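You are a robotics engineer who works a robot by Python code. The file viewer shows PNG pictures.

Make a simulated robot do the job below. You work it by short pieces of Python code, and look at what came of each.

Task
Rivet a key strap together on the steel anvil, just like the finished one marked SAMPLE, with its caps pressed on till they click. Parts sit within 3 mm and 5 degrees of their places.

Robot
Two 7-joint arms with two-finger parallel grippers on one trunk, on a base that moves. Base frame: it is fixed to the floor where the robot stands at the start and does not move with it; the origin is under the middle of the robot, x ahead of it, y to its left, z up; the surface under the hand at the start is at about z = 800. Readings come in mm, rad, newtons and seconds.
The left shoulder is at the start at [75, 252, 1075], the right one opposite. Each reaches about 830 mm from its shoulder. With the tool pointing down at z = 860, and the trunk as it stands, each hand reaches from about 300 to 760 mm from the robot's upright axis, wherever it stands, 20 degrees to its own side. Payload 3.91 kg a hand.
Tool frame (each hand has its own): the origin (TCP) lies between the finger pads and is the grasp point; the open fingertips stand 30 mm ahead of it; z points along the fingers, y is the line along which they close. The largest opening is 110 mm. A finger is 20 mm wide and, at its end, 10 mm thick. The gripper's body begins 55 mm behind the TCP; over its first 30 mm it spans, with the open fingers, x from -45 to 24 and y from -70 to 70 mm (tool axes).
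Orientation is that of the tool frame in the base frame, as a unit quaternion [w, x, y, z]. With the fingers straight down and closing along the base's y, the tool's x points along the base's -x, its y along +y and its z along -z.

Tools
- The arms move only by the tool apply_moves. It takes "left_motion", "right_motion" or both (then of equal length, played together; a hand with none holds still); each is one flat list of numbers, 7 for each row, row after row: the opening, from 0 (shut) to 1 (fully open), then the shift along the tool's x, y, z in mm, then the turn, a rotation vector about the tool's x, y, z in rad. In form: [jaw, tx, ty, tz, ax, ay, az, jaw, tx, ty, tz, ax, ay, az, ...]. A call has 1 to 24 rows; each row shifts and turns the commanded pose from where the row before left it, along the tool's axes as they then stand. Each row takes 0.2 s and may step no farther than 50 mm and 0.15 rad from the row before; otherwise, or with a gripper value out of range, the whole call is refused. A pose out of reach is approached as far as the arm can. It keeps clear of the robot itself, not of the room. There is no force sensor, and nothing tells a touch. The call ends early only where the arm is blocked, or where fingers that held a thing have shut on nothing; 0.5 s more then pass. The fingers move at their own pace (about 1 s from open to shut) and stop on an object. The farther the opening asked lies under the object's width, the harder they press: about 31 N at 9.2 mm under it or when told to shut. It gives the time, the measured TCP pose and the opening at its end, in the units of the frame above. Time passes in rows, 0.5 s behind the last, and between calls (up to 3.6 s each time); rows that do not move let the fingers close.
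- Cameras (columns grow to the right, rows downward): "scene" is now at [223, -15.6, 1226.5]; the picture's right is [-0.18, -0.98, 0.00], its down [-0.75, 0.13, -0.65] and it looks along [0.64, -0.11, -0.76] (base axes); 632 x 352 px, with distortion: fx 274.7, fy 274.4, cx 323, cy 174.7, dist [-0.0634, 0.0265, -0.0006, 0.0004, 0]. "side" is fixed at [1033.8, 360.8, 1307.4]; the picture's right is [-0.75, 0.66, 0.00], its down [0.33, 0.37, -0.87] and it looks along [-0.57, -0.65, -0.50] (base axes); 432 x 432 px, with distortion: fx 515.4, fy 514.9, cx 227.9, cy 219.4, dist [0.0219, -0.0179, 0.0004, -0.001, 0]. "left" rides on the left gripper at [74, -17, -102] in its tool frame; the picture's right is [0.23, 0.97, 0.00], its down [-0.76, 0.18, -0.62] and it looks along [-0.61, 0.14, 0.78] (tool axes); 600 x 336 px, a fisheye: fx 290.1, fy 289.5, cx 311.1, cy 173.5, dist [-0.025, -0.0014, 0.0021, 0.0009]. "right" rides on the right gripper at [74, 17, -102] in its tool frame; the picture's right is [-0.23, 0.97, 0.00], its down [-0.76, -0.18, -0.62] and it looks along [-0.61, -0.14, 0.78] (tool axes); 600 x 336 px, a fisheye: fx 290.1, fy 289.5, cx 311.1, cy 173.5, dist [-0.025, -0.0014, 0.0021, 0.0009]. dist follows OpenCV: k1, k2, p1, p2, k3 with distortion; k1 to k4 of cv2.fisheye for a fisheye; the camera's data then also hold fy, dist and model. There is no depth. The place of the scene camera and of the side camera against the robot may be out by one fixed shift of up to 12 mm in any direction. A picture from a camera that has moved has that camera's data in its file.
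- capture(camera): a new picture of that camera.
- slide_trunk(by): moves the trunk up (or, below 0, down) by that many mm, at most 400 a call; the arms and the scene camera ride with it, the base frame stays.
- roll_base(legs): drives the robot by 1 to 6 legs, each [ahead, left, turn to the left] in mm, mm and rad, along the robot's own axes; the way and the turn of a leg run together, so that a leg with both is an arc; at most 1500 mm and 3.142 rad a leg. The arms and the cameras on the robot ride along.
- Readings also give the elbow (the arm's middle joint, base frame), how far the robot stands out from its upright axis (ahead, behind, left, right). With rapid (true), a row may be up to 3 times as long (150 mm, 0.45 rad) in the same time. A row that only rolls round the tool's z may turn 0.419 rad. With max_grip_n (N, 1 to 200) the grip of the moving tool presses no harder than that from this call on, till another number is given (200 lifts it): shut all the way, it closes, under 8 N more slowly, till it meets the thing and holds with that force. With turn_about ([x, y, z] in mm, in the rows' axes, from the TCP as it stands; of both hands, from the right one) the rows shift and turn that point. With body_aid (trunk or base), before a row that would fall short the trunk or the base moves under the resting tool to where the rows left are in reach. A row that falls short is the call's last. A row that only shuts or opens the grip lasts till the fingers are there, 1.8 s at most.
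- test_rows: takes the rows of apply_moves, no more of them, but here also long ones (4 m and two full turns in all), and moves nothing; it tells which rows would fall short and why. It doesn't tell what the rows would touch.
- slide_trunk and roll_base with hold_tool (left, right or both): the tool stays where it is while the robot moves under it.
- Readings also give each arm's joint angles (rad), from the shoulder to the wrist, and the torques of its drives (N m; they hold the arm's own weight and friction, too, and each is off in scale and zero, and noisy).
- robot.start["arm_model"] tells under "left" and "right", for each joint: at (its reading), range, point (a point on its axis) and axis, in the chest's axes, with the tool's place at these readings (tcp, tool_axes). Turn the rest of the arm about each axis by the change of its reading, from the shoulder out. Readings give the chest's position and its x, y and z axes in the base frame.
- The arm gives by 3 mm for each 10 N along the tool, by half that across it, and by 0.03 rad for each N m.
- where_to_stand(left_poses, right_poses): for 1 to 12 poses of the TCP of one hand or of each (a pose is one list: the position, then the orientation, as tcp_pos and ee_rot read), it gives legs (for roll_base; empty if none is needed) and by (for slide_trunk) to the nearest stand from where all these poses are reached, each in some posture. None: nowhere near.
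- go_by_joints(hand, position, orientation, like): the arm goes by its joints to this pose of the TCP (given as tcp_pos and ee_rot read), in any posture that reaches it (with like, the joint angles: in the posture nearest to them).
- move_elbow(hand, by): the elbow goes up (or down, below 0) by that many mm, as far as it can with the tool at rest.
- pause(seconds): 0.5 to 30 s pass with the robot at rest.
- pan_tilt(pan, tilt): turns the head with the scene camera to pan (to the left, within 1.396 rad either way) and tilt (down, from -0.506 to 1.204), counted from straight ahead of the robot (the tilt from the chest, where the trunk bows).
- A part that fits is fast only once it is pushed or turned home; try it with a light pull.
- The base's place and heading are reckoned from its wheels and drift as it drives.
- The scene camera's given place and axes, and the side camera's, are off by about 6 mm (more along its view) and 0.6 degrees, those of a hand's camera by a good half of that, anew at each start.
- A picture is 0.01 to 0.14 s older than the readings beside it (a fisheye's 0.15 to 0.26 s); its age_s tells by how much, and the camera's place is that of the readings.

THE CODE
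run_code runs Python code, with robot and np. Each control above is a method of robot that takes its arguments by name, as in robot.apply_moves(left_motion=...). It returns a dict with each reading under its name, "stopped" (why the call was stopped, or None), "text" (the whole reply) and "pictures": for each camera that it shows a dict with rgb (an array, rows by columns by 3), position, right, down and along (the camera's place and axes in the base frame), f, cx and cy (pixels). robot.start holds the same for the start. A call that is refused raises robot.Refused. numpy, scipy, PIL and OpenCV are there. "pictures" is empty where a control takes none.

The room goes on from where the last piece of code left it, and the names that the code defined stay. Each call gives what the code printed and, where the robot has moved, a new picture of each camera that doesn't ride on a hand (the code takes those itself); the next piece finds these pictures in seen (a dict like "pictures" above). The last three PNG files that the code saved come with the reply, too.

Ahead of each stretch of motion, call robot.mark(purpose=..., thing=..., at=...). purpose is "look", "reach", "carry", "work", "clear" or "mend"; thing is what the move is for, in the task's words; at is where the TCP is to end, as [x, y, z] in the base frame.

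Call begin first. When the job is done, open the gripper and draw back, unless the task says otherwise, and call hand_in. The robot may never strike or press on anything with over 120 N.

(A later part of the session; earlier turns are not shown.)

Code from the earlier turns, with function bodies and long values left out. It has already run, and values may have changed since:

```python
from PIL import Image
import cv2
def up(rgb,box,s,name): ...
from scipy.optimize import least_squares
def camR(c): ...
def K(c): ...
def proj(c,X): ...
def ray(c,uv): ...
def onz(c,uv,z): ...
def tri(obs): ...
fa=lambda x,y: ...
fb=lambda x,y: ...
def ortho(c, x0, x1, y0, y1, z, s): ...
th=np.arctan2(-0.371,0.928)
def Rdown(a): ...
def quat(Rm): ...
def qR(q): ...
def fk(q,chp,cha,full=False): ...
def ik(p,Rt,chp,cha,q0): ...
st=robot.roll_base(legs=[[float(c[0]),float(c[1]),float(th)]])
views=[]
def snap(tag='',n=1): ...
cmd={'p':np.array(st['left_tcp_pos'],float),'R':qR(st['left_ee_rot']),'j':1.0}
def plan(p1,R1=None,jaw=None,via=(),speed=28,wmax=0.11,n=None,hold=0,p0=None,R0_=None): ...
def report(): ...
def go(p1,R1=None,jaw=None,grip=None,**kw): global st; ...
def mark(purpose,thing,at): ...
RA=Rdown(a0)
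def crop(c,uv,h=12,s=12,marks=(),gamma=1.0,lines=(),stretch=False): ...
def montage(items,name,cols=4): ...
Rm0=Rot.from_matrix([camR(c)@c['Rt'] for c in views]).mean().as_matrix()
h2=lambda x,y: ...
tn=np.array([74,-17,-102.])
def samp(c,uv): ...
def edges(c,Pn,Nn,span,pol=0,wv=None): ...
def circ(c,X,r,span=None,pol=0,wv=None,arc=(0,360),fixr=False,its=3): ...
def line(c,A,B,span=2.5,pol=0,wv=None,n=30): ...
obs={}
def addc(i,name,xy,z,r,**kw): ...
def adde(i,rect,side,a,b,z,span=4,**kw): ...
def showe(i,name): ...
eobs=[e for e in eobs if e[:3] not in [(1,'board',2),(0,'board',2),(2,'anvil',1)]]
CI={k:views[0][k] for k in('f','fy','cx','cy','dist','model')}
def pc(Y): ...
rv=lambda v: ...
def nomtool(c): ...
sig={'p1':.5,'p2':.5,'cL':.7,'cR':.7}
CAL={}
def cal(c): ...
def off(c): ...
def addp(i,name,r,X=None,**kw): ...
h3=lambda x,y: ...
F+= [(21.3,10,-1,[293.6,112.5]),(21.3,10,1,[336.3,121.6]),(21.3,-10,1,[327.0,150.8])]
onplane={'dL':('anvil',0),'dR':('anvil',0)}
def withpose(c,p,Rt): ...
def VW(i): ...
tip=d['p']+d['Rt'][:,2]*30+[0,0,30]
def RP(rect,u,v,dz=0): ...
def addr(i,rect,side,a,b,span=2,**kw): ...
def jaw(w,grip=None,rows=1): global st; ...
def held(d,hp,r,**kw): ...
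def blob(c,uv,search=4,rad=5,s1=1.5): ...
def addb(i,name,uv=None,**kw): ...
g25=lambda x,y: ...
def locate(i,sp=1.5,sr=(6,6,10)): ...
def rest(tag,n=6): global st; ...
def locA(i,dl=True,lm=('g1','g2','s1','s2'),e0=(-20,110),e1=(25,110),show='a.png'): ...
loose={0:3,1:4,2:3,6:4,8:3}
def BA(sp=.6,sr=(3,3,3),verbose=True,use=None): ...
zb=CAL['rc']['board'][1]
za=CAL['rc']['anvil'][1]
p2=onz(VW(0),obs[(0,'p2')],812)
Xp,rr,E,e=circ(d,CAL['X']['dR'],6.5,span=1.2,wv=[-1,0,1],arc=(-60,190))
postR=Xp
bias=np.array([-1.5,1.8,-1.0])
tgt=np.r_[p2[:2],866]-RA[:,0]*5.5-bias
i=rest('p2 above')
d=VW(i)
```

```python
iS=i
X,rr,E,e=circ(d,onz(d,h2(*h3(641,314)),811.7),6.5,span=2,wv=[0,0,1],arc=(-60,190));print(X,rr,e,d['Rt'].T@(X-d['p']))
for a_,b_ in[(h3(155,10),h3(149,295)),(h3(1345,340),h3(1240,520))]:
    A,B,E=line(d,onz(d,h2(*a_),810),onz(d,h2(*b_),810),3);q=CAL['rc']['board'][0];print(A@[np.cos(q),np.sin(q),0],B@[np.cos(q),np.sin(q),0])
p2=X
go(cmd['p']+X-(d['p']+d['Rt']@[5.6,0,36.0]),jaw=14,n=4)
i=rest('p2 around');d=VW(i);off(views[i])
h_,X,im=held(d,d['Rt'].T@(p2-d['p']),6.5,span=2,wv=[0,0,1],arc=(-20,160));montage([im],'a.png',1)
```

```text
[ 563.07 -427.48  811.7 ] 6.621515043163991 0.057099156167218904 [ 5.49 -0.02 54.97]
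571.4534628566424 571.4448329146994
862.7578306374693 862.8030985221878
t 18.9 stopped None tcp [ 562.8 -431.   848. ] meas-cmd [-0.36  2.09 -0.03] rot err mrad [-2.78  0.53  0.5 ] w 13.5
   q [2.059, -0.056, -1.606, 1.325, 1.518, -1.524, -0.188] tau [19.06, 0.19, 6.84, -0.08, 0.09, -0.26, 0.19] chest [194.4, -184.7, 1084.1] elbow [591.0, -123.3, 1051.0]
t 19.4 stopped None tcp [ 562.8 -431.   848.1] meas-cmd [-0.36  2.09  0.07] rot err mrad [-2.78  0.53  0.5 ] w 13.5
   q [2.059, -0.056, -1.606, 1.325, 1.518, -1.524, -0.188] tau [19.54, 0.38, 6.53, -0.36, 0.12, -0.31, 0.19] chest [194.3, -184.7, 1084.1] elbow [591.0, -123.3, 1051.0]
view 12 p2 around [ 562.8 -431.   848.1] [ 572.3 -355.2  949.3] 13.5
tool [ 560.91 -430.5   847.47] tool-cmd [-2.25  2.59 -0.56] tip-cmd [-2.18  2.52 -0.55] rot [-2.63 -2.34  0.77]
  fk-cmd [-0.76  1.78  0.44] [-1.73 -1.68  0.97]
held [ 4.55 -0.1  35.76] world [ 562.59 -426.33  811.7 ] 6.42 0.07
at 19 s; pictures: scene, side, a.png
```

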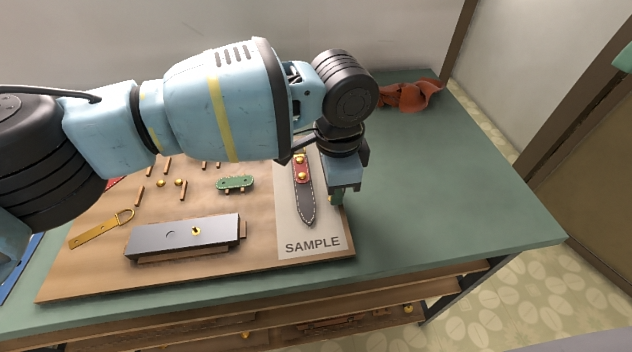

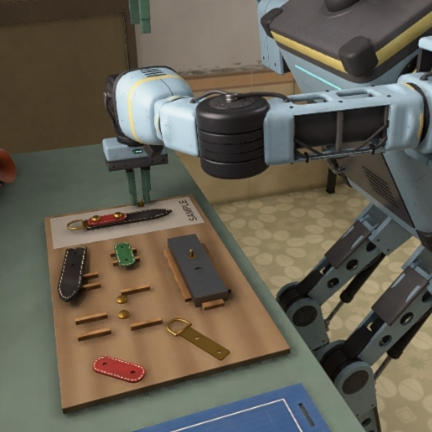

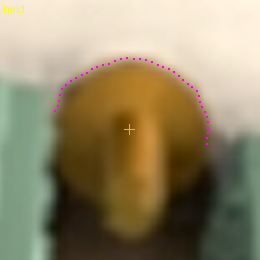

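```python
jaw(0,15)
c=snap('p2 gripped',6);d=VW(len(views)-1);print(st['left_gripper_width'])
hp2,X,im0=held(d,h_,6.5,span=1.2,wv=[0,0,1],arc=(10,120),fixr=True)
assert 2.5<st['left_gripper_width']<5
tgt=CAL['X']['dL']+[0,0,1.7+4]-RA@hp2-np.array([-1.7,1.8,-1.0])
mark('carry','second rivet post',tgt-[0,0,6])
go(tgt,via=[np.r_[cmd['p'][:2],905],np.r_[tgt[:2],905]],speed=35)
i=rest('p2 hover');d=locA(i,dl=False,lm=('g1','s1'),e0=(10,135),e1=(65,135))
h_,X,im=held(d,hp2,6.5,span=1.2,wv=[-1,0,1],arc=(10,120),fixr=True);print(X-CAL['X']['dL'],d['p']+d['Rt']@hp2-CAL['X']['dL'])
up(d['rgb'],(280,85,350,140),12,'b.png');showe(i,'c.png')
```

```text
t 20.7 stopped None tcp [ 562.8 -431.   848.2] meas-cmd [-0.36  2.09  0.17] rot err mrad [-2.78  0.53  0.5 ] w 3.8
   q [2.059, -0.056, -1.606, 1.325, 1.518, -1.524, -0.188] tau [19.09, 0.25, 6.55, -0.86, 0.1, -0.28, 0.2] chest [194.3, -184.7, 1084.1] elbow [591.0, -123.3, 1051.0]
view 13 p2 gripped [ 562.8 -431.   848.2] [ 572.4 -355.2  949.3] 3.8
3.8
held [ 4.27  0.04 35.76] world [ 562.73 -426.67  811.71] 6.5 0.05
t 24.0 stopped None tcp [ 622.6 -167.   871.2] meas-cmd [-2.75  2.32  0.42] rot err mrad [-2.78  0.53  0.5 ] w 3.8
   q [2.077, 0.768, -1.566, 2.047, 1.531, -1.56, -0.291] tau [16.35, 0.92, 6.63, -0.39, 0.04, -0.28, 0.21] chest [192.2, -183.6, 1085.1] elbow [624.8, 144.6, 1062.5]
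t 24.5 stopped None tcp [ 622.7 -167.   871.1] meas-cmd [-2.65  2.32  0.32] rot err mrad [-2.78  0.53  0.5 ] w 3.8
   q [2.077, 0.768, -1.567, 2.047, 1.531, -1.56, -0.291] tau [16.3, 0.19, 6.45, -0.12, 0.14, -0.32, 0.2] chest [192.2, -183.6, 1085.1] elbow [624.8, 144.6, 1062.5]
view 14 p2 hover [ 622.7 -167.   871.1] [634.9 -90.5 973.8] 3.8
loc 14 [-0.46 -1.49 -1.9  -1.39 -0.72  3.53] {'prior': 1.7, 'g1': 1.0, 's1': 0.3, 'r1': 2.2, 'r2': 0.8, 'r3': 0.8}
  p [ 623.06 -167.17  869.98] p-cmd [-2.29  2.15 -0.8 ] rot [-2.77 -3.    4.56]
edge 14 anvil 0 [ 0.22 -0.09  0.  ] [-0.25  0.1   0.  ] 30
edge 14 anvil 1 [-0.1   0.04  0.  ] [-0.28  0.11  0.  ] 30
edge 14 board 0 [ 0.36 -0.14  0.  ] [-0.14  0.06  0.  ] 28
loc 14 [-0.16 -1.12 -1.6  -1.87  1.64  1.26] {'prior': 1.4, 'g1': 0.9, 's1': 0.5, 'r1': 2.8, 'r2': 1.0, 'r3': 0.6, ('anvil', 0, 0): 1.3, ('anvil', 1, 1): 0.7, ('board', 0, 2): 0.9}
  p [ 623.37 -166.8   870.28] p-cmd [-1.98  2.52 -0.51] rot [-3.25 -0.64  2.28]
held [ 4.45  0.4  35.76] world [ 625.41 -162.93  834.5 ] 6.5 0.14
[0.14 0.64 6.18] [-0.26  0.61  6.18]
at 24 s; pictures: scene, side, a.png, b.png, c.png
```

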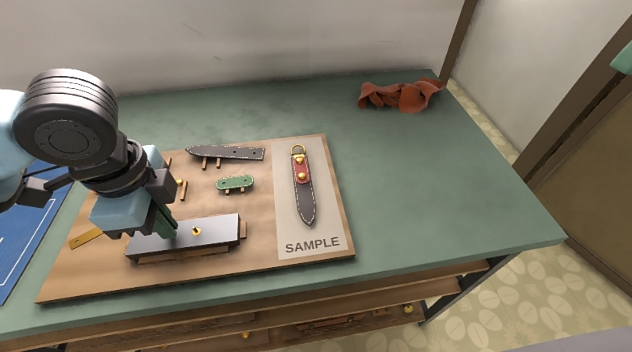

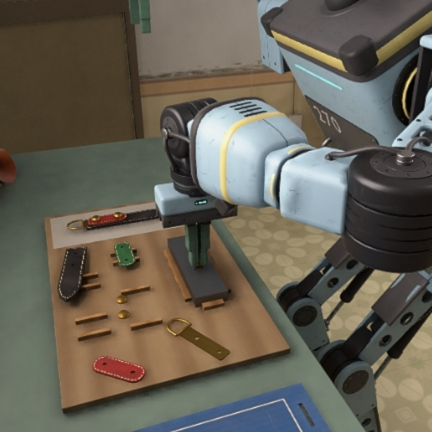

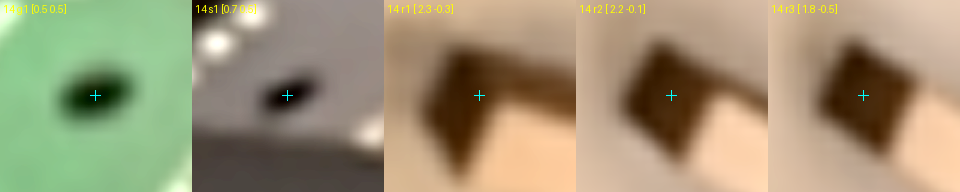

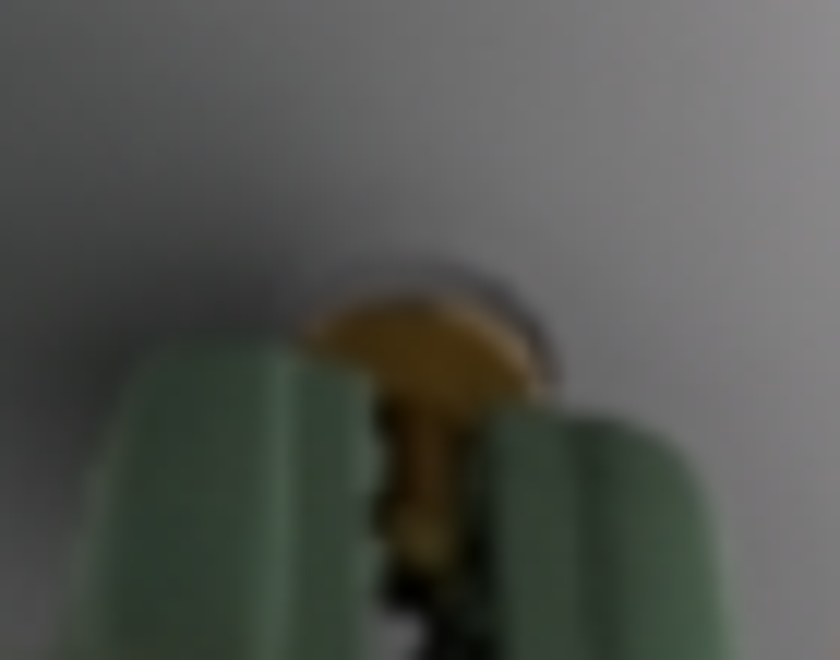

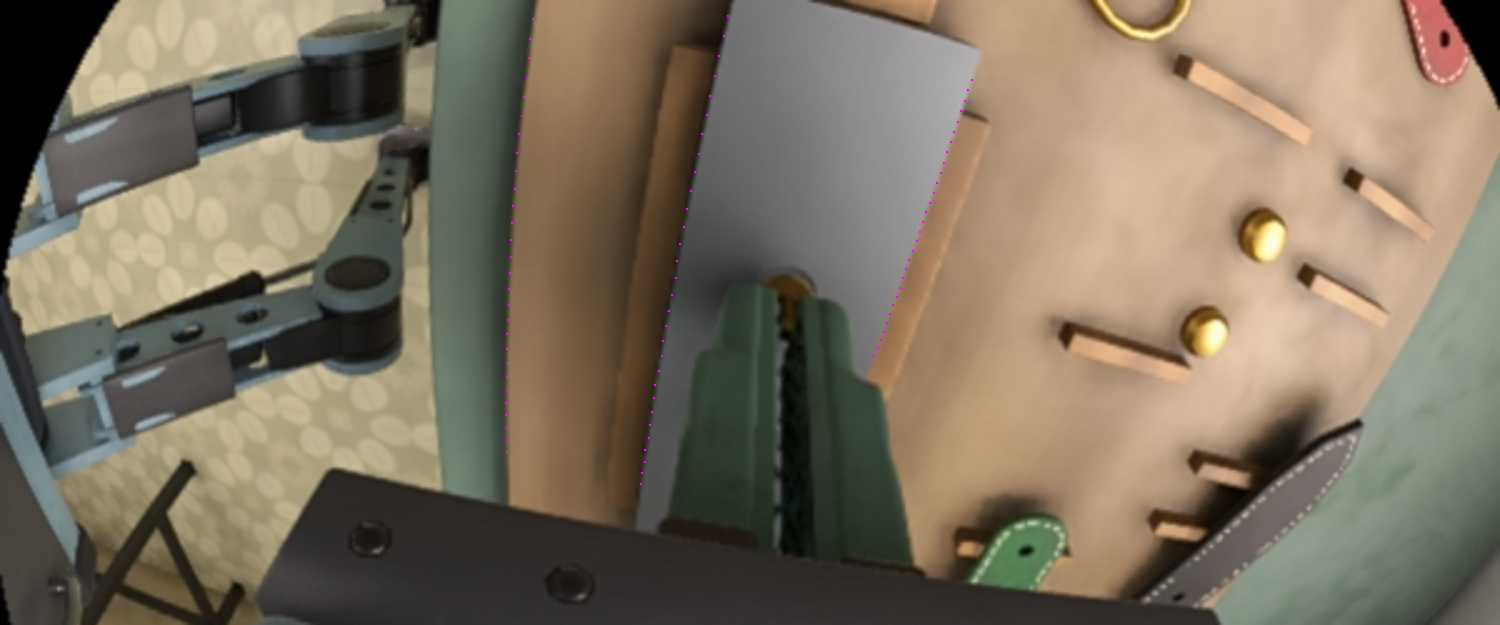

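```python
obs.pop((i,'r1'));sig.update(r2=.6)
Xd,rr,E,e=circ(d,CAL['X']['dL'],7.0,span=1.0,arc=(-10,100),fixr=True,pol=1);print('dimple',Xd-CAL['X']['dL'],e)
obs[(i,'dL')]=proj(d,Xd)[0];d=locate(i)
err=d['p']+d['Rt']@np.array([4.3,.15,35.76])-CAL['X']['dL'];print(err)
assert np.abs(err[:2]).max()<1.2
go(cmd['p']-err+[0,0,-0.4],n=4)
i=rest('p2 in');d=locA(i,dl=False,lm=('g1',),e0=(15,135),e1=(65,135),show=None);obs.pop((i,'r1'));d=locate(i)
print(d['p']+d['Rt']@hp2-CAL['X']['dL'])
up(d['rgb'],(280,85,350,140),12,'b.png')
```

```text
dimple [ 0.04 -0.6   0.  ] 0.06198972233273838
loc 14 [-0.1  -0.6  -1.65 -2.96  0.34 -0.35] {'prior': 1.3, 'g1': 0.7, 's1': 0.4, 'r2': 1.2, 'r3': 0.9, 'dL': 1.6, ('anvil', 0, 0): 1.2, ('anvil', 1, 1): 0.9, ('board', 0, 2): 0.9}
  p [ 623.42 -166.27  870.23] p-cmd [-1.93  3.04 -0.56] rot [-4.34 -1.94  0.68]
[-0.04  1.08  6.14]
t 25.5 stopped None tcp [ 623.7 -169.1  863.9] meas-cmd [-1.69  1.29 -0.35] rot err mrad [-2.78  0.53  0.5 ] w 3.8
   q [2.063, 0.763, -1.573, 2.042, 1.515, -1.552, -0.291] tau [16.2, 1.28, 6.65, 0.05, 0.08, -0.26, 0.2] chest [192.3, -183.6, 1085.1] elbow [621.0, 140.1, 1059.2]
t 26.0 stopped None tcp [ 623.6 -169.   863.9] meas-cmd [-1.79  1.39 -0.35] rot err mrad [-2.78  0.53  0.5 ] w 3.8
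   q [2.063, 0.763, -1.573, 2.042, 1.515, -1.552, -0.291] tau [16.47, 0.94, 6.78, -0.31, 0.1, -0.3, 0.2] chest [192.2, -183.6, 1085.1] elbow [621.0, 140.1, 1059.2]
view 15 p2 in [ 623.6 -169.   863.9] [634.3 -92.8 965.8] 3.8
loc 15 [ 0.16 -0.67 -0.84  0.3  -2.82  4.51] {'prior': 1.0, 'g1': 0.8, 'r1': 2.2, 'r2': 0.7, 'r3': 1.0}
  p [ 622.98 -168.72  863.1 ] p-cmd [-2.41  1.68 -1.15] rot [-1.79 -4.07  5.61]
edge 15 anvil 0 [ 0.26 -0.1   0.  ] [-0.38  0.15  0.  ] 30
edge 15 anvil 1 [-0.16  0.06  0.  ] [-0.41  0.16  0.  ] 30
edge 15 board 0 [ 0.37 -0.14  0.  ] [-0.29  0.11  0.  ] 28
loc 15 [ 0.57 -0.14 -0.56 -0.63  0.03  0.53] {'prior': 0.6, 'g1': 1.0, 'r1': 2.9, 'r2': 0.8, 'r3': 0.6, ('anvil', 0, 0): 1.3, ('anvil', 1, 1): 0.9, ('board', 0, 2): 1.1}
  p [ 623.4  -168.19  863.38] p-cmd [-1.99  2.2  -0.87] rot [-2.72 -1.22  1.63]
loc 15 [ 0.62  0.03 -0.51 -1.14 -0.31  0.13] {'prior': 0.6, 'g1': 0.6, 'r2': 1.1, 'r3': 0.5, ('anvil', 0, 0): 1.2, ('anvil', 1, 1): 0.8, ('board', 0, 2): 1.1}
  p [ 623.44 -168.02  863.43] p-cmd [-1.95  2.38 -0.82] rot [-3.23 -1.55  1.23]
[-0.15 -0.61 -0.67]
at 26 s; pictures: scene, side, b.png
```

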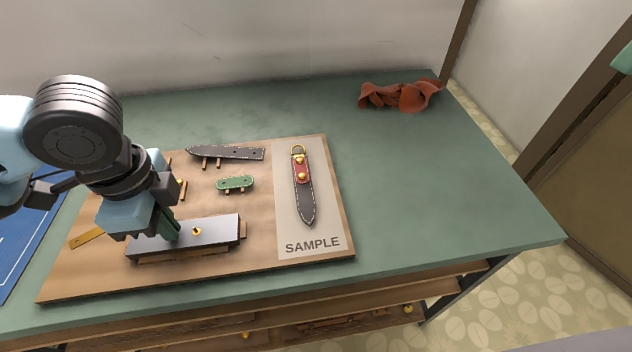

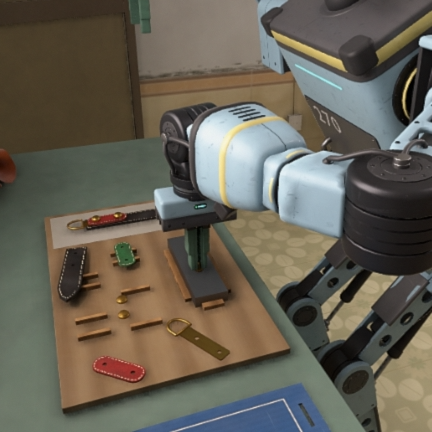

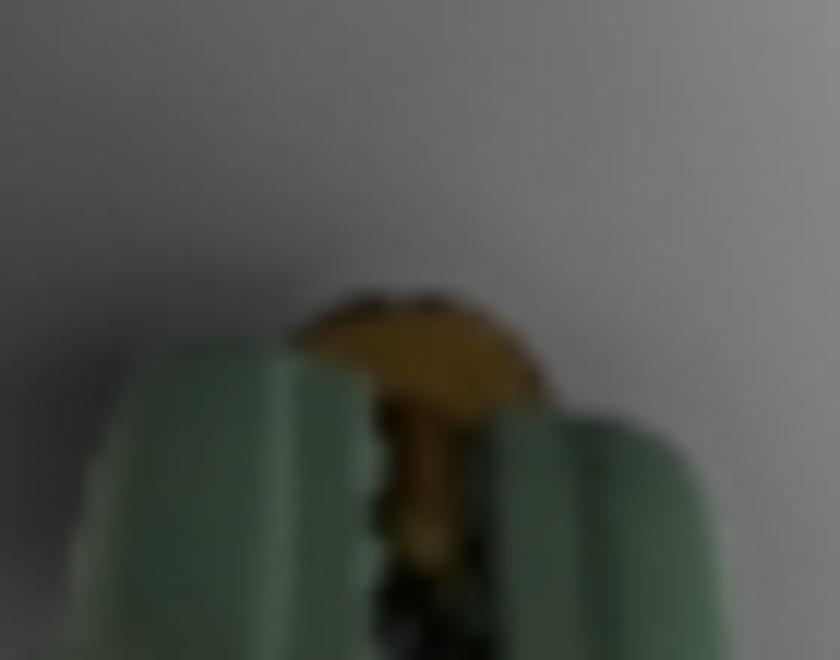

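```python
mark('clear','second rivet post',cmd['p']+[0,0,30])
jaw(44)
i=rest('p2 released');d=locA(i,dl=False,lm=('g1',),e0=(85,135),e1=(95,135),show=None);obs.pop((i,'r1'));d=locate(i);iB=i
up(d['rgb'],(250,85,370,195),9,'b.png');showe(i,'a.png')
for n in('dL','dR'):
    Xp,rr,E,e=circ(d,CAL['X'][n],6.5,span=1.2,wv=[-1,0,1],arc=(-60,190));print(n,Xp-CAL['X'][n],rr)
def orthoP(c,O,ex,ey,xr,yr,s):
    xs=xr[0]+(np.arange(int((xr[1]-xr[0])*s))+.5)/s;ys=yr[0]+(np.arange(int((yr[1]-yr[0])*s))+.5)/s
    X,Y=np.meshgrid(xs,ys);uv=proj(c,O+X.reshape(-1,1)*ex+Y.reshape(-1,1)*ey).astype(np.float32)
    return cv2.remap(c['rgb'],uv[:,0].reshape(X.shape),uv[:,1].reshape(X.shape),cv2.INTER_CUBIC)
tip,res=tri([(VW(0),h2(744,367)),(VW(1),h2(900,240)),(VW(2),h2(936,200)),(VW(4),np.array(g25(1324,354))),(VW(14),np.array(g25(1362,427)))]);print(tip,res)
s1,s2=CAL['X']['s1'],CAL['X']['s2'];ex=tip-s2;print(np.linalg.norm(ex));ex/=np.linalg.norm(ex);print(ex,(s1-s2)/40)
ey=np.cross([0,0,-1],ex);ey/=np.linalg.norm(ey)
Image.fromarray(np.vstack([orthoP(VW(j),(s1+s2)/2,ex,ey,(-50,135),(-30,30),6) for j in(0,1,6)])).save('c.png')
```

```text
t 26.8 stopped None tcp [ 623.7 -169.   863.9] meas-cmd [-1.69  1.39 -0.35] rot err mrad [-2.78  0.53  0.5 ] w 43.7
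   q [2.065, 0.763, -1.573, 2.042, 1.515, -1.552, -0.291] tau [16.48, 1.09, 6.47, 0.02, 0.11, -0.28, 0.14] chest [192.2, -183.6, 1085.1] elbow [621.0, 140.1, 1059.2]
t 27.3 stopped None tcp [ 623.7 -169.   863.9] meas-cmd [-1.69  1.39 -0.35] rot err mrad [-2.78  0.53  0.5 ] w 43.7
   q [2.063, 0.763, -1.573, 2.042, 1.515, -1.552, -0.291] tau [16.36, 0.65, 6.79, 0.09, 0.07, -0.27, 0.13] chest [192.2, -183.6, 1085.1] elbow [621.0, 140.1, 1059.2]
view 16 p2 released [ 623.7 -169.   863.9] [634.3 -92.7 965.8] 43.7
code22:9: RuntimeWarning: invalid value encountered in scalar divide
  w=np.clip((bg-I)/(bg-mn)-.3,0,.35)*(rr<=rad);lb,_=label(w>0);w=w*(lb==lb[len(t)//2,len(t)//2]);p=p+[(w*DX).sum()/w.sum(),(w*DY).sum()/w.sum()]
code9:7: RuntimeWarning: invalid value encountered in divide
  if stretch: a=(a-np.percentile(a,.3))/(np.percentile(a,99.7)-np.percentile(a,.3))*255
code9:8: RuntimeWarning: invalid value encountered in cast
  im=Image.fromarray(a.clip(0,255).astype(np.uint8));d=ImageDraw.Draw(im)
Traceback (most recent call last):
  File "code32", line 4, in <module>
    i=rest('p2 released');d=locA(i,dl=False,lm=('g1',),e0=(85,135),e1=(95,135),show=None);obs.pop((i,'r1'));d=locate(i);iB=i
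                            ~~~~^^^^^^^^^^^^^^^^^^^^^^^^^^^^^^^^^^^^^^^^^^^^^^^^^^^^^^^^^
  File "code25", line 7, in locA
    locate(i);addr(i,'anvil',0,*e0,1.5);addr(i,'anvil',1,*e1,1.5);addr(i,'board',0,e0[0]-15,e0[1],2);d=locate(i)
    ~~~~~~^^^
  File "code24", line 16, in locate
    s=least_squares(f,np.zeros(6));d=withpose({},p0+s.x[:3],rv(s.x[3:]/1000)@R0)
ValueError: Residuals are not finite in the initial point.
at 27 s; pictures: scene, side
```

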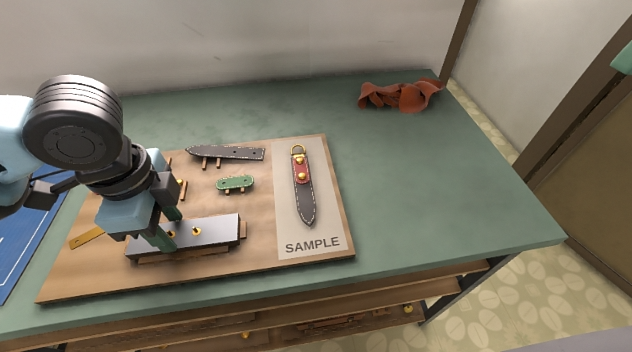

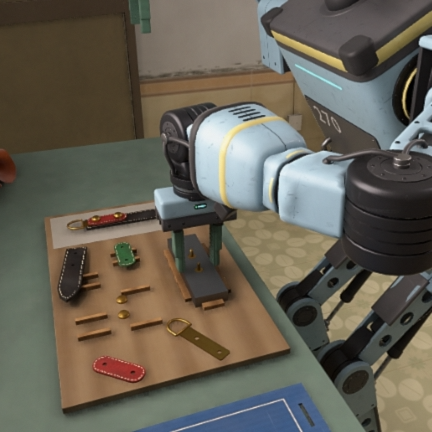

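```python
i=iB=16
obs.pop((i,'g1'));obs.pop((i,'r1'));CAL['T'][16]=CAL['T'][15];d=VW(16)
up(d['rgb'],(250,85,370,195),9,'b.png')
addr(i,'anvil',0,95,135,1.5);addr(i,'anvil',1,95,135,1.5);addr(i,'board',0,0,135,2);addr(i,'anvil',3,645,665,2.5)
showe(i,'a.png')
for n in('dL','dR'):
    Xp,rr,E,e=circ(d,CAL['X'][n],6.5,span=1.2,wv=[-1,0,1],arc=(-60,190));print(n,Xp-CAL['X'][n],rr);obs[(16,'P'+n[1])]=proj(d,Xp)[0];onplane['P'+n[1]]=('anvil',-.1,.2)
obs[(10,'PR')]=proj(VW(10),postR)[0]
def orthoP(c,O,ex,ey,xr,yr,s):
    xs=xr[0]+(np.arange(int((xr[1]-xr[0])*s))+.5)/s;ys=yr[0]+(np.arange(int((yr[1]-yr[0])*s))+.5)/s
    X,Y=np.meshgrid(xs,ys);uv=proj(c,O+X.reshape(-1,1)*ex+Y.reshape(-1,1)*ey).astype(np.float32)
    return cv2.remap(c['rgb'],uv[:,0].reshape(X.shape),uv[:,1].reshape(X.shape),cv2.INTER_CUBIC)
tip,res=tri([(VW(0),h2(744,367)),(VW(1),h2(900,240)),(VW(2),h2(936,200)),(VW(4),np.array(g25(1324,354))),(VW(14),np.array(g25(1362,427)))]);print(tip,res)
s1,s2=CAL['X']['s1'],CAL['X']['s2'];ex=tip-s2;print(np.linalg.norm(ex));ex/=np.linalg.norm(ex);print(ex,(s1-s2)/40)
ey=np.cross([0,0,-1],ex);ey/=np.linalg.norm(ey)
Image.fromarray(np.vstack([orthoP(VW(j),(s1+s2)/2,ex,ey,(-50,135),(-30,30),6) for j in(0,1,6)])).save('c.png')
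```

```text
edge 16 anvil 0 [-0.02  0.01  0.  ] [-0.06  0.02  0.  ] 30
edge 16 anvil 1 [ 0.02 -0.01  0.  ] [-0.02  0.01  0.  ] 30
edge 16 board 0 [-0.06  0.02  0.  ] [-0.  0.  0.] 28
edge 16 anvil 3 [-0.18 -0.46  0.  ] [-0.25 -0.63  0.  ] 30
dL [ 0.02 -0.08  0.  ] 6.562541562782155
dR [-0.03 -0.07  0.  ] 6.5541990086268
[ 814.21 -228.28  828.35] [array([ 0.6, -0.1]), array([0.1, 1.5]), array([-0.2,  0.6]), array([-1.2, -0.7]), array([ 0.1, -0.7])]
141.80842110175158
[0.51 0.85 0.09] [0.52 0.85 0.09]
at 27 s; pictures: b.png, a.png, c.png
```

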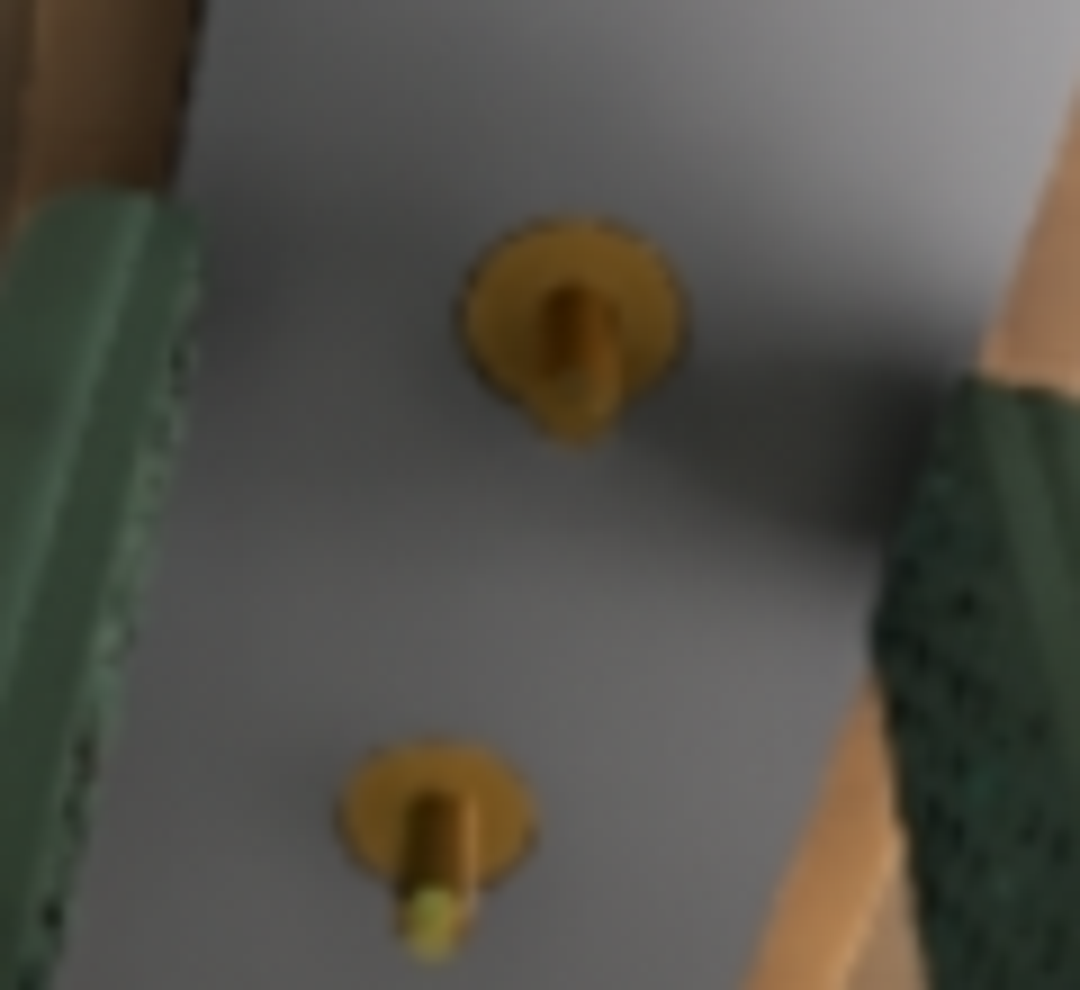

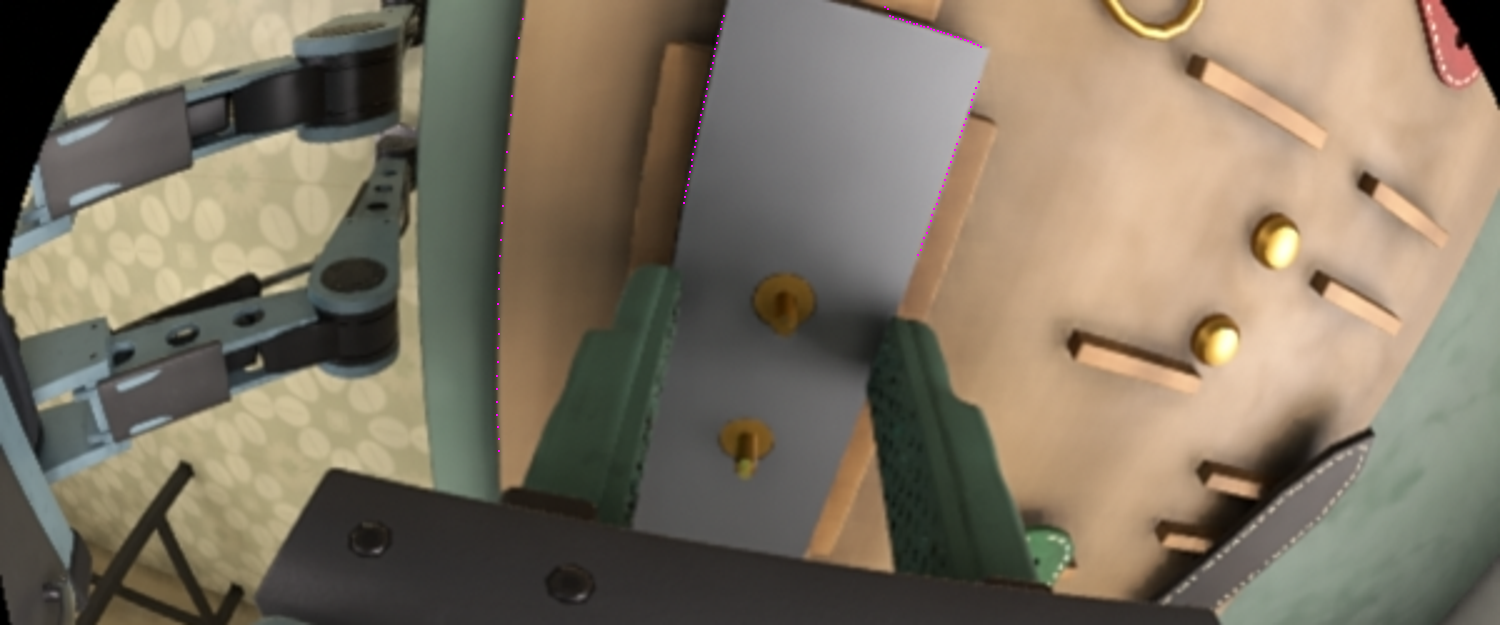

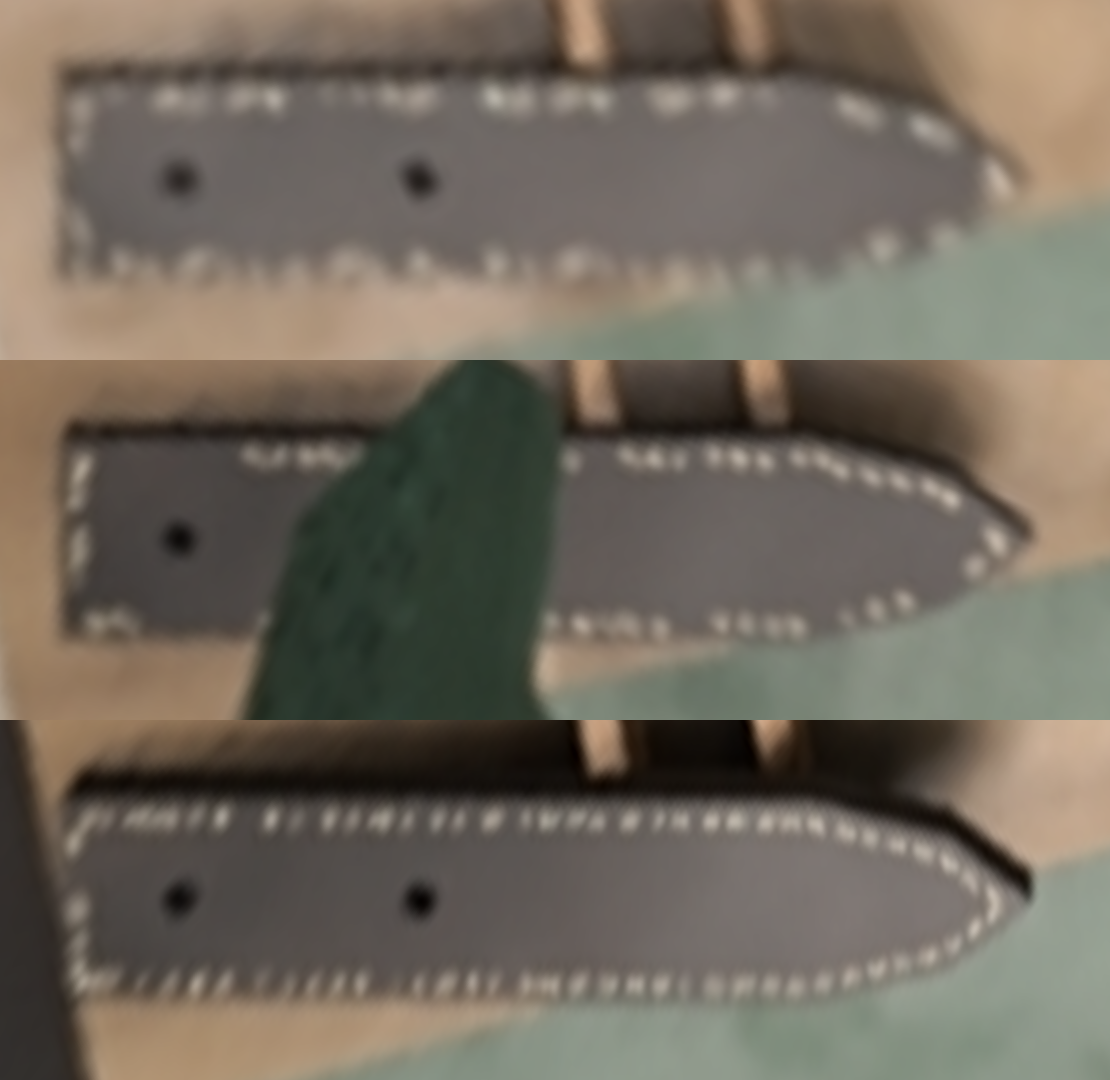

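```python
ez=np.cross(ex,ey);RS=np.c_[ex,ey,ez];print(RS)
mid=(s1+s2)/2;bias=np.array([-0.8,1.5,-0.8])
g=mid-ez*24.5
mark('reach','black strap',g)
tgt=g-ez*18-bias
print(robot.test_rows(left_motion=plan(tgt,RS,46,via=[cmd['p']+[0,0,45],tgt-ez*40],speed=35)[0])['text'])
go(tgt,RS,47,via=[cmd['p']+[0,0,45],tgt-ez*40],speed=35)
i=rest('strap above');d=VW(i);off(views[i]);showe(i,'a.png')
montage([addb(i,n,rad=8,search=5) for n in('s1','s2','g1')],'b.png')
```

```text
[[ 0.51  0.86  0.04]
 [ 0.85 -0.52  0.07]
 [ 0.09  0.   -1.  ]]
every row is in reach
t 30.4 stopped None tcp [ 750.3 -335.4  859.8] meas-cmd [-0.19  1.43 -1.29] rot err mrad [-0.6   0.74 -3.15] w 46.8
   q [2.096, 0.134, -1.613, 1.009, 1.511, -1.574, -0.86] tau [22.61, 1.1, 5.67, -0.2, 0.07, -0.43, 0.12] chest [193.6, -185.2, 1086.6] elbow [616.2, -65.5, 1064.5]
t 30.9 stopped None tcp [ 750.5 -335.3  859.7] meas-cmd [ 0.01  1.53 -1.39] rot err mrad [-2.38 -0.36 -0.51] w 46.8
   q [2.094, 0.134, -1.613, 1.009, 1.51, -1.574, -0.859] tau [22.03, -0.03, 5.58, -0.5, 0.04, -0.33, 0.19] chest [193.7, -185.2, 1086.5] elbow [616.4, -65.2, 1065.7]
view 17 strap above [ 750.5 -335.3  859.7] [ 768.7 -268.5  968.2] 46.8
tool [ 749.61 -332.99  860.29] tool-cmd [-0.88  3.84 -0.8 ] tip-cmd [-0.92  3.82 -0.81] rot [-0.64  1.28  0.67]
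  fk-cmd [-0.36  1.7  -1.08] [-1.39  1.04 -1.31]
at 31 s; pictures: scene, side, a.png, b.png
```

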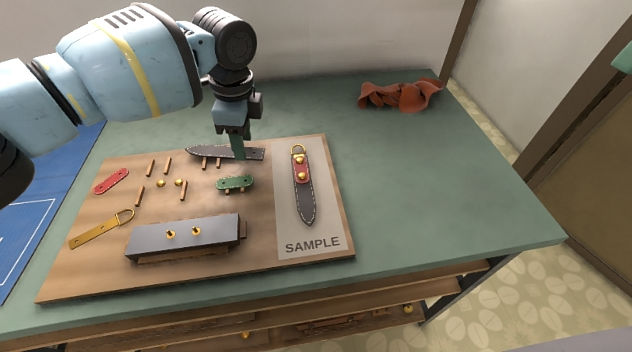

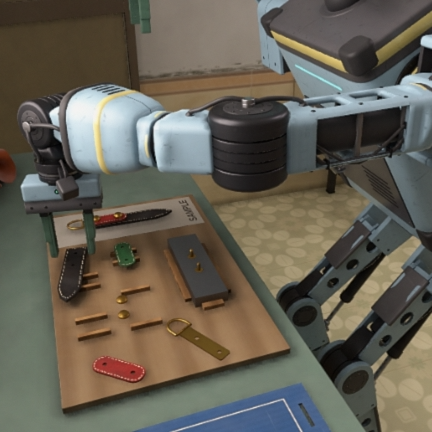

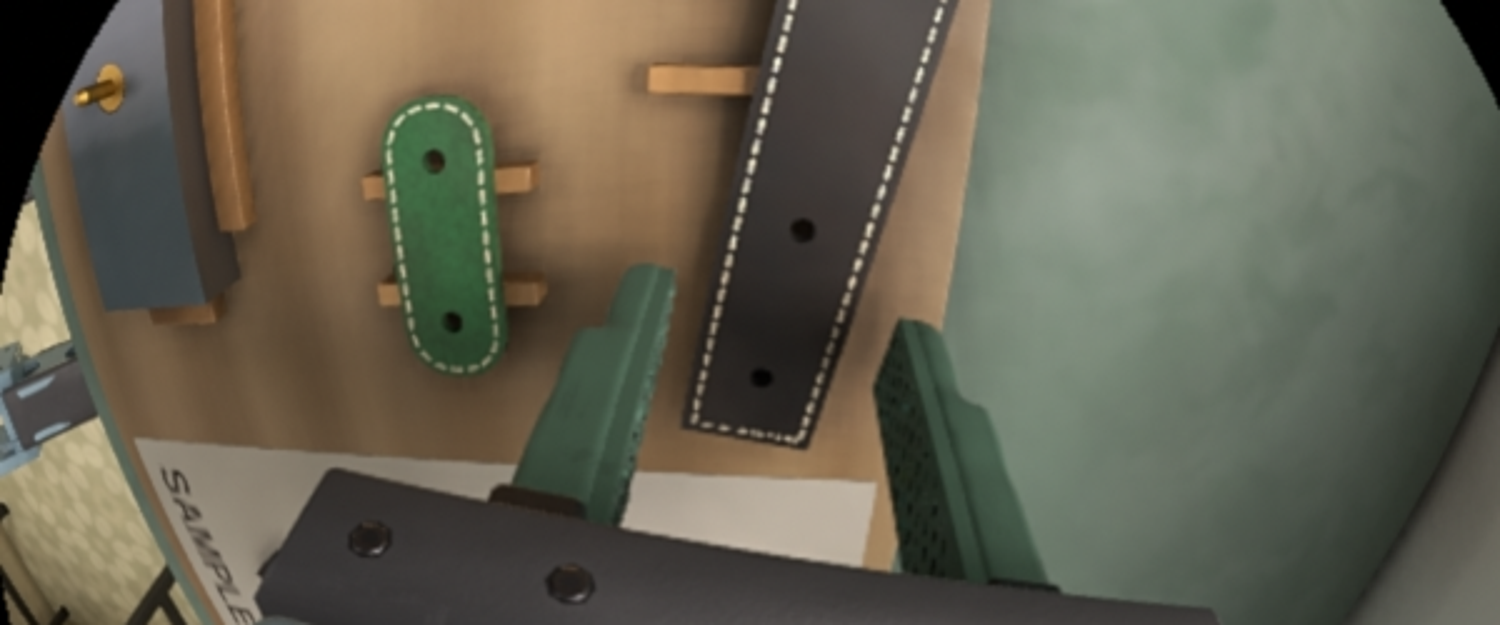

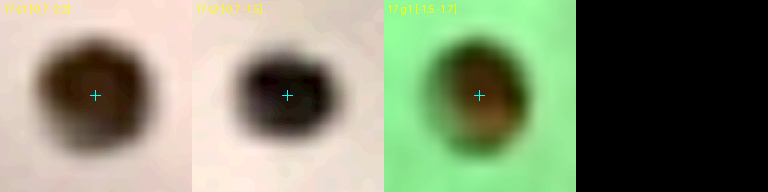

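```python
it=[]
for n in('s1','s2','g1','g2'):
    addb(i,n,rad=8,search=5);it.append(addp(i,n,2.6,X=onz(cal(views[i]),obs[(i,n)],CAL['X'][n][2]),pol=1,fixr=True,span=1.0))
locate(i);addr(i,'board',1,-20,55,2);addr(i,'anvil',2,620,663,2.5)
it.append(addp(i,'PR',6.5,X=onz(cal(views[i]),g25(111,88),828.3),wv=[-1,0,1],arc=(-130,130),fixr=True));sig['PR']=.3;sig['PL']=.3
for j in(14,15):obs.pop((j,'r1'),None)
BA();d=VW(i)
for n in('s1','s2'):print(n,d['Rt'].T@(CAL['X'][n]-d['p']))
montage(it,'a.png',5)
crop(d,g25(100,92),18,22,[proj(d,CAL['X']['dR']+[0,0,h])[0] for h in(0,5,10,15,20)],.8).save('b.png')
def toolview(c):
    samp(c,np.zeros((1,2)));return withpose(c,np.zeros(3),np.eye(3))
t=toolview(views[i]);zt=(d['Rt'].T@(CAL['X']['s1']-d['p']))[2]
for y in(-17,17):
    A,B,E=line(t,[-35,y,zt],[60,y,zt],2.,wv=np.array([1,0,-1])*np.sign(y),n=60);print(A,B)
print(d['p']-cmd['p'])
```

```text
17 s1 [ 761.84 -313.87  819.73] 2.6 0.11
17 s2 [ 740.97 -348.17  816.17] 2.6 0.08
17 g1 [ 690.48 -268.53  821.51] 2.61 0.21
17 g2 [ 675.74 -306.15  821.43] 2.6 0.13
loc 17 [-0.03 -1.4  -0.55  0.05 -3.43 -0.03] {'prior': 1.2, 's1': 0.6, 's2': 0.4, 'g1': 0.4, 'g2': 0.4}
  p [ 749.57 -334.39  859.74] p-cmd [-0.92  2.44 -1.35] rot [-0.6  -2.14  0.64]
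edge 17 board 1 [ 0.12 -0.05  0.  ] [-0.01  0.    0.  ] 24
edge 17 anvil 2 [-0.05 -0.13  0.  ] [-0.11 -0.29  0.  ] 30
17 PR [ 608.96 -198.78  828.3 ] 6.5 0.1
cost 62.346071540364186 mount [ 2.46 -0.96 -3.67  4.65  3.66 -7.61  0.82 -0.53] sd [0.44 0.35 0.58 1.93 2.03 1.85 0.13 0.15]
{'anvil': array([ -0.37, 828.91, 616.38, 666.72, -29.27, 141.  ]), 'board': array([  -0.37,  810.41,  571.61,  861.49, -200.  ,  260.62])} sd z 0.6962448378277358 0.7989773494643938 ang -0.3732378400752344 -0.3722731223634799
view 0 [-0.07  1.31 -0.1   2.14 -3.42  2.65]
view 1 [-0.86 -0.21  1.28 -2.02 -1.38  4.88]
view 2 [-2.46 -0.45  2.68 -3.96 -1.59 19.82]
view 3 [-0.42 -0.16  0.45  0.9   1.72 -1.39]
view 4 [-0.28  0.65 -0.45  0.31 -0.46  0.31]
view 6 [-0.06 -0.67  4.36 -2.55 -2.18  0.06]
view 8 [ 0.43  0.24  1.77  1.67  0.26 -0.06]
view 9 [ 0.38  0.14  0.37  1.11 -0.13  0.36]
view 10 [ 0.35  0.16  0.48  1.29 -0.12  0.3 ]
view 14 [-0.34 -0.46 -1.11 -1.57  0.83  0.03]
view 15 [ 0.35  0.13 -0.11 -0.27 -0.14  0.76]
view 16 [ 0.4   0.14 -0.2   0.24 -0.02 -0.07]
view 17 [-0.16 -0.67 -0.28 -1.45 -1.53 -0.12]
{'PL': array([ 625.07, -163.33,  828.81]), 'PR': array([ 610.44, -200.45,  828.86]), 'cL': array([ 759.68, -164.51,  814.86]), 'cR': array([ 744.42, -195.15,  814.73]), 'dL': array([ 625.02, -163.4 ,  828.89]), 'dR': array([ 610.46, -200.58,  828.92]), 'g1': array([ 690.83, -269.4 ,  822.08]), 'g2': array([ 676.33, -306.72,  822.09]), 'p1': array([ 680.96, -209.05,  812.82]), 'r1': array([ 699.1 , -191.95,  813.41]), 'r2': array([ 780.07, -177.43,  814.01]), 'r3': array([ 793.23, -146.16,  813.28]), 's1': array([ 761.72, -314.34,  820.4 ]), 's2': array([ 741.12, -348.38,  816.89])}
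{'prior': 5.8, (0, 'anvil', 3, 3): 2.5, 'F': 3.3}
s1 [19.48  0.49 41.39]
s2 [-20.47   0.41  41.54]
[-35.   -16.85  41.39] [ 60.   -16.72  41.39]
[-35.    17.24  41.39] [60.   17.48 41.39]
[-1.05  3.16 -1.09]
at 31 s; pictures: a.png, b.png
```

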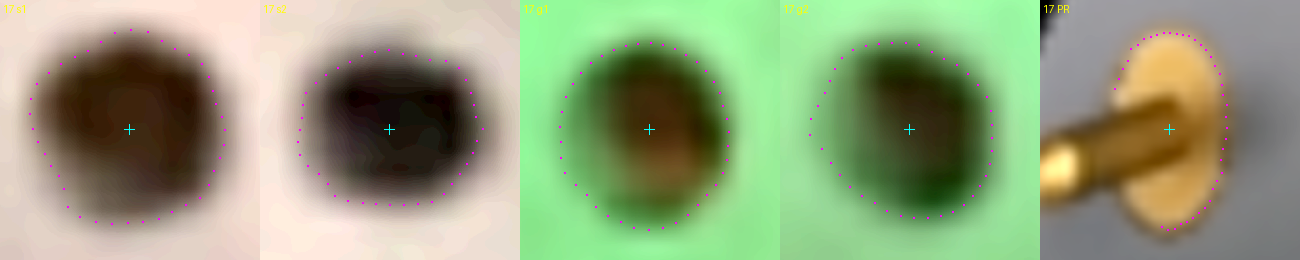

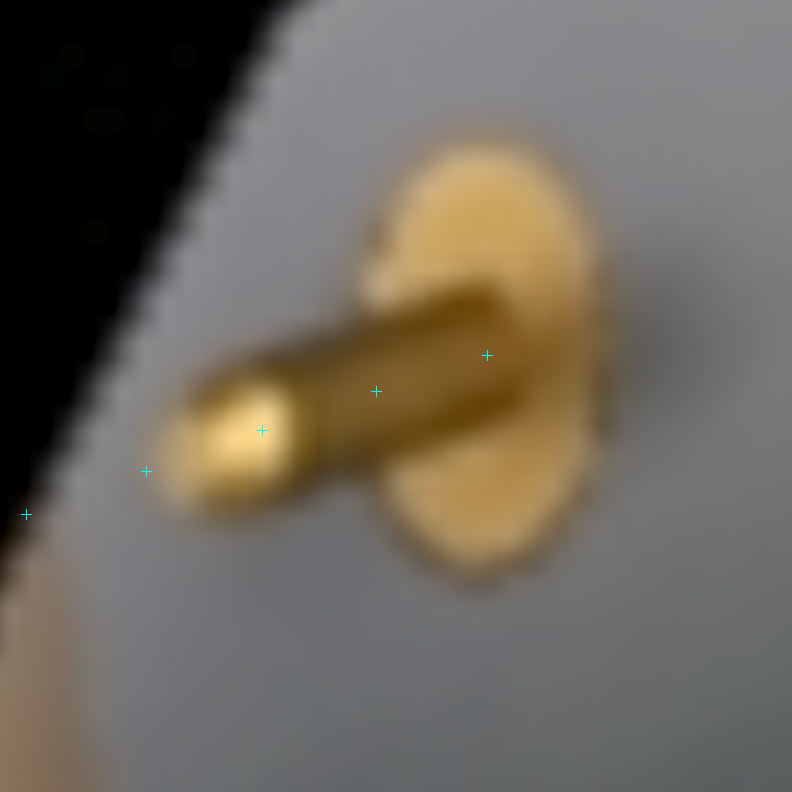

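```python
go(cmd['p']+RS@[0,0.3,16.7],jaw=41,n=4)
jaw(0,25)
i=rest('strap gripped');d=VW(i);off(views[i])
def fitpart(c,z0,W,xs=((-35,-16),(16,55)),hx=(20,-20),r=2.6,wv=None,hw=None,span=1.5,ys=(-1,1)):
    t=toolview(c);it=[];H=[]
    for x in hx:
        uv=blob(t,proj(t,[x,0,z0])[0],5,8) if hw is None else proj(t,[x,0,z0])[0]
        X,rr,E,e=circ(t,onz(t,uv,z0),r,span=1.2,fixr=True,**({'pol':1} if hw is None else hw));uv=proj(t,X)[0];H.append(uv);it.append((crop(t,uv,9,14,[uv],.8,[proj(t,E)],True),'h'));print('hole',X,round(e,2))
    P_=np.array([onz(t,u,z0) for u in H]);k=40/np.linalg.norm(P_[0]-P_[1]);z=CAL['tm'][2]+(z0-CAL['tm'][2])*k;P_=np.array([onz(t,u,z) for u in H]);print('z from spacing',z,P_)
    Es=[]
    for a,b in xs:
        for sg in ys:
            A,B,E=line(t,[a,sg*W/2,z],[b,sg*W/2,z],span,wv=None if wv is None else np.array(wv)*sg);print('edge',A,B);Es.append(proj(t,E))
    return P_,H,it,Es
Ph,H,it,Es=fitpart(views[i],24.7,34,wv=[1,0,-1])
montage(it,'b.png',2);crop(d,[312,110],110,4,H,.8,Es).save('a.png')
```

```text
t 31.9 stopped None tcp [ 750.1 -334.7  843.8] meas-cmd [-1.39  1.06 -0.65] rot err mrad [-3.36  1.38 -0.46] w 40.7
   q [2.068, 0.134, -1.618, 1.004, 1.494, -1.552, -0.86] tau [22.12, 0.89, 5.24, -0.5, -0.01, -0.32, 0.21] chest [193.7, -185.2, 1086.5] elbow [615.2, -68.1, 1055.8]
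t 32.7 stopped None tcp [ 750.1 -334.7  843.9] meas-cmd [-1.39  1.06 -0.55] rot err mrad [-2.38 -0.36 -0.51] w 33.2
   q [2.068, 0.134, -1.618, 1.004, 1.492, -1.552, -0.86] tau [22.2, 0.23, 5.25, -0.63, 0.01, -0.34, 0.17] chest [193.6, -185.2, 1086.6] elbow [615.2, -68.1, 1055.8]
t 33.2 stopped None tcp [ 750.1 -334.7  843.9] meas-cmd [-1.39  1.06 -0.55] rot err mrad [-2.38 -0.36 -0.51] w 33.2
   q [2.068, 0.134, -1.618, 1.004, 1.492, -1.552, -0.86] tau [22.05, 0.57, 5.49, -0.5, 0.05, -0.31, 0.14] chest [193.6, -185.2, 1086.5] elbow [615.2, -68.1, 1055.8]
view 18 strap gripped [ 750.1 -334.7  843.9] [ 768.1 -268.9  951.6] 33.2
tool [ 748.81 -333.4   843.72] tool-cmd [-2.68  2.36 -0.73] tip-cmd [-2.72  2.32 -0.73] rot [-1.11  1.63 -1.84]
  fk-cmd [-0.59  1.54 -0.19] [-2.01 -0.08 -0.04]
hole [19.88  0.23 24.7 ] 0.09
hole [-20.17   0.13  24.7 ] 0.07
z from spacing 24.539812690230875 [[ 19.95   0.2   24.54]
 [-20.05   0.11  24.54]]
edge [-35.   -17.54  24.54] [-16.   -17.67  24.54]
edge [-35.    16.57  24.54] [-16.    16.72  24.54]
edge [ 16.   -17.07  24.54] [ 55.   -16.92  24.54]
edge [16.   16.88 24.54] [55.   16.98 24.54]
at 33 s; pictures: scene, side, b.png, a.png
```

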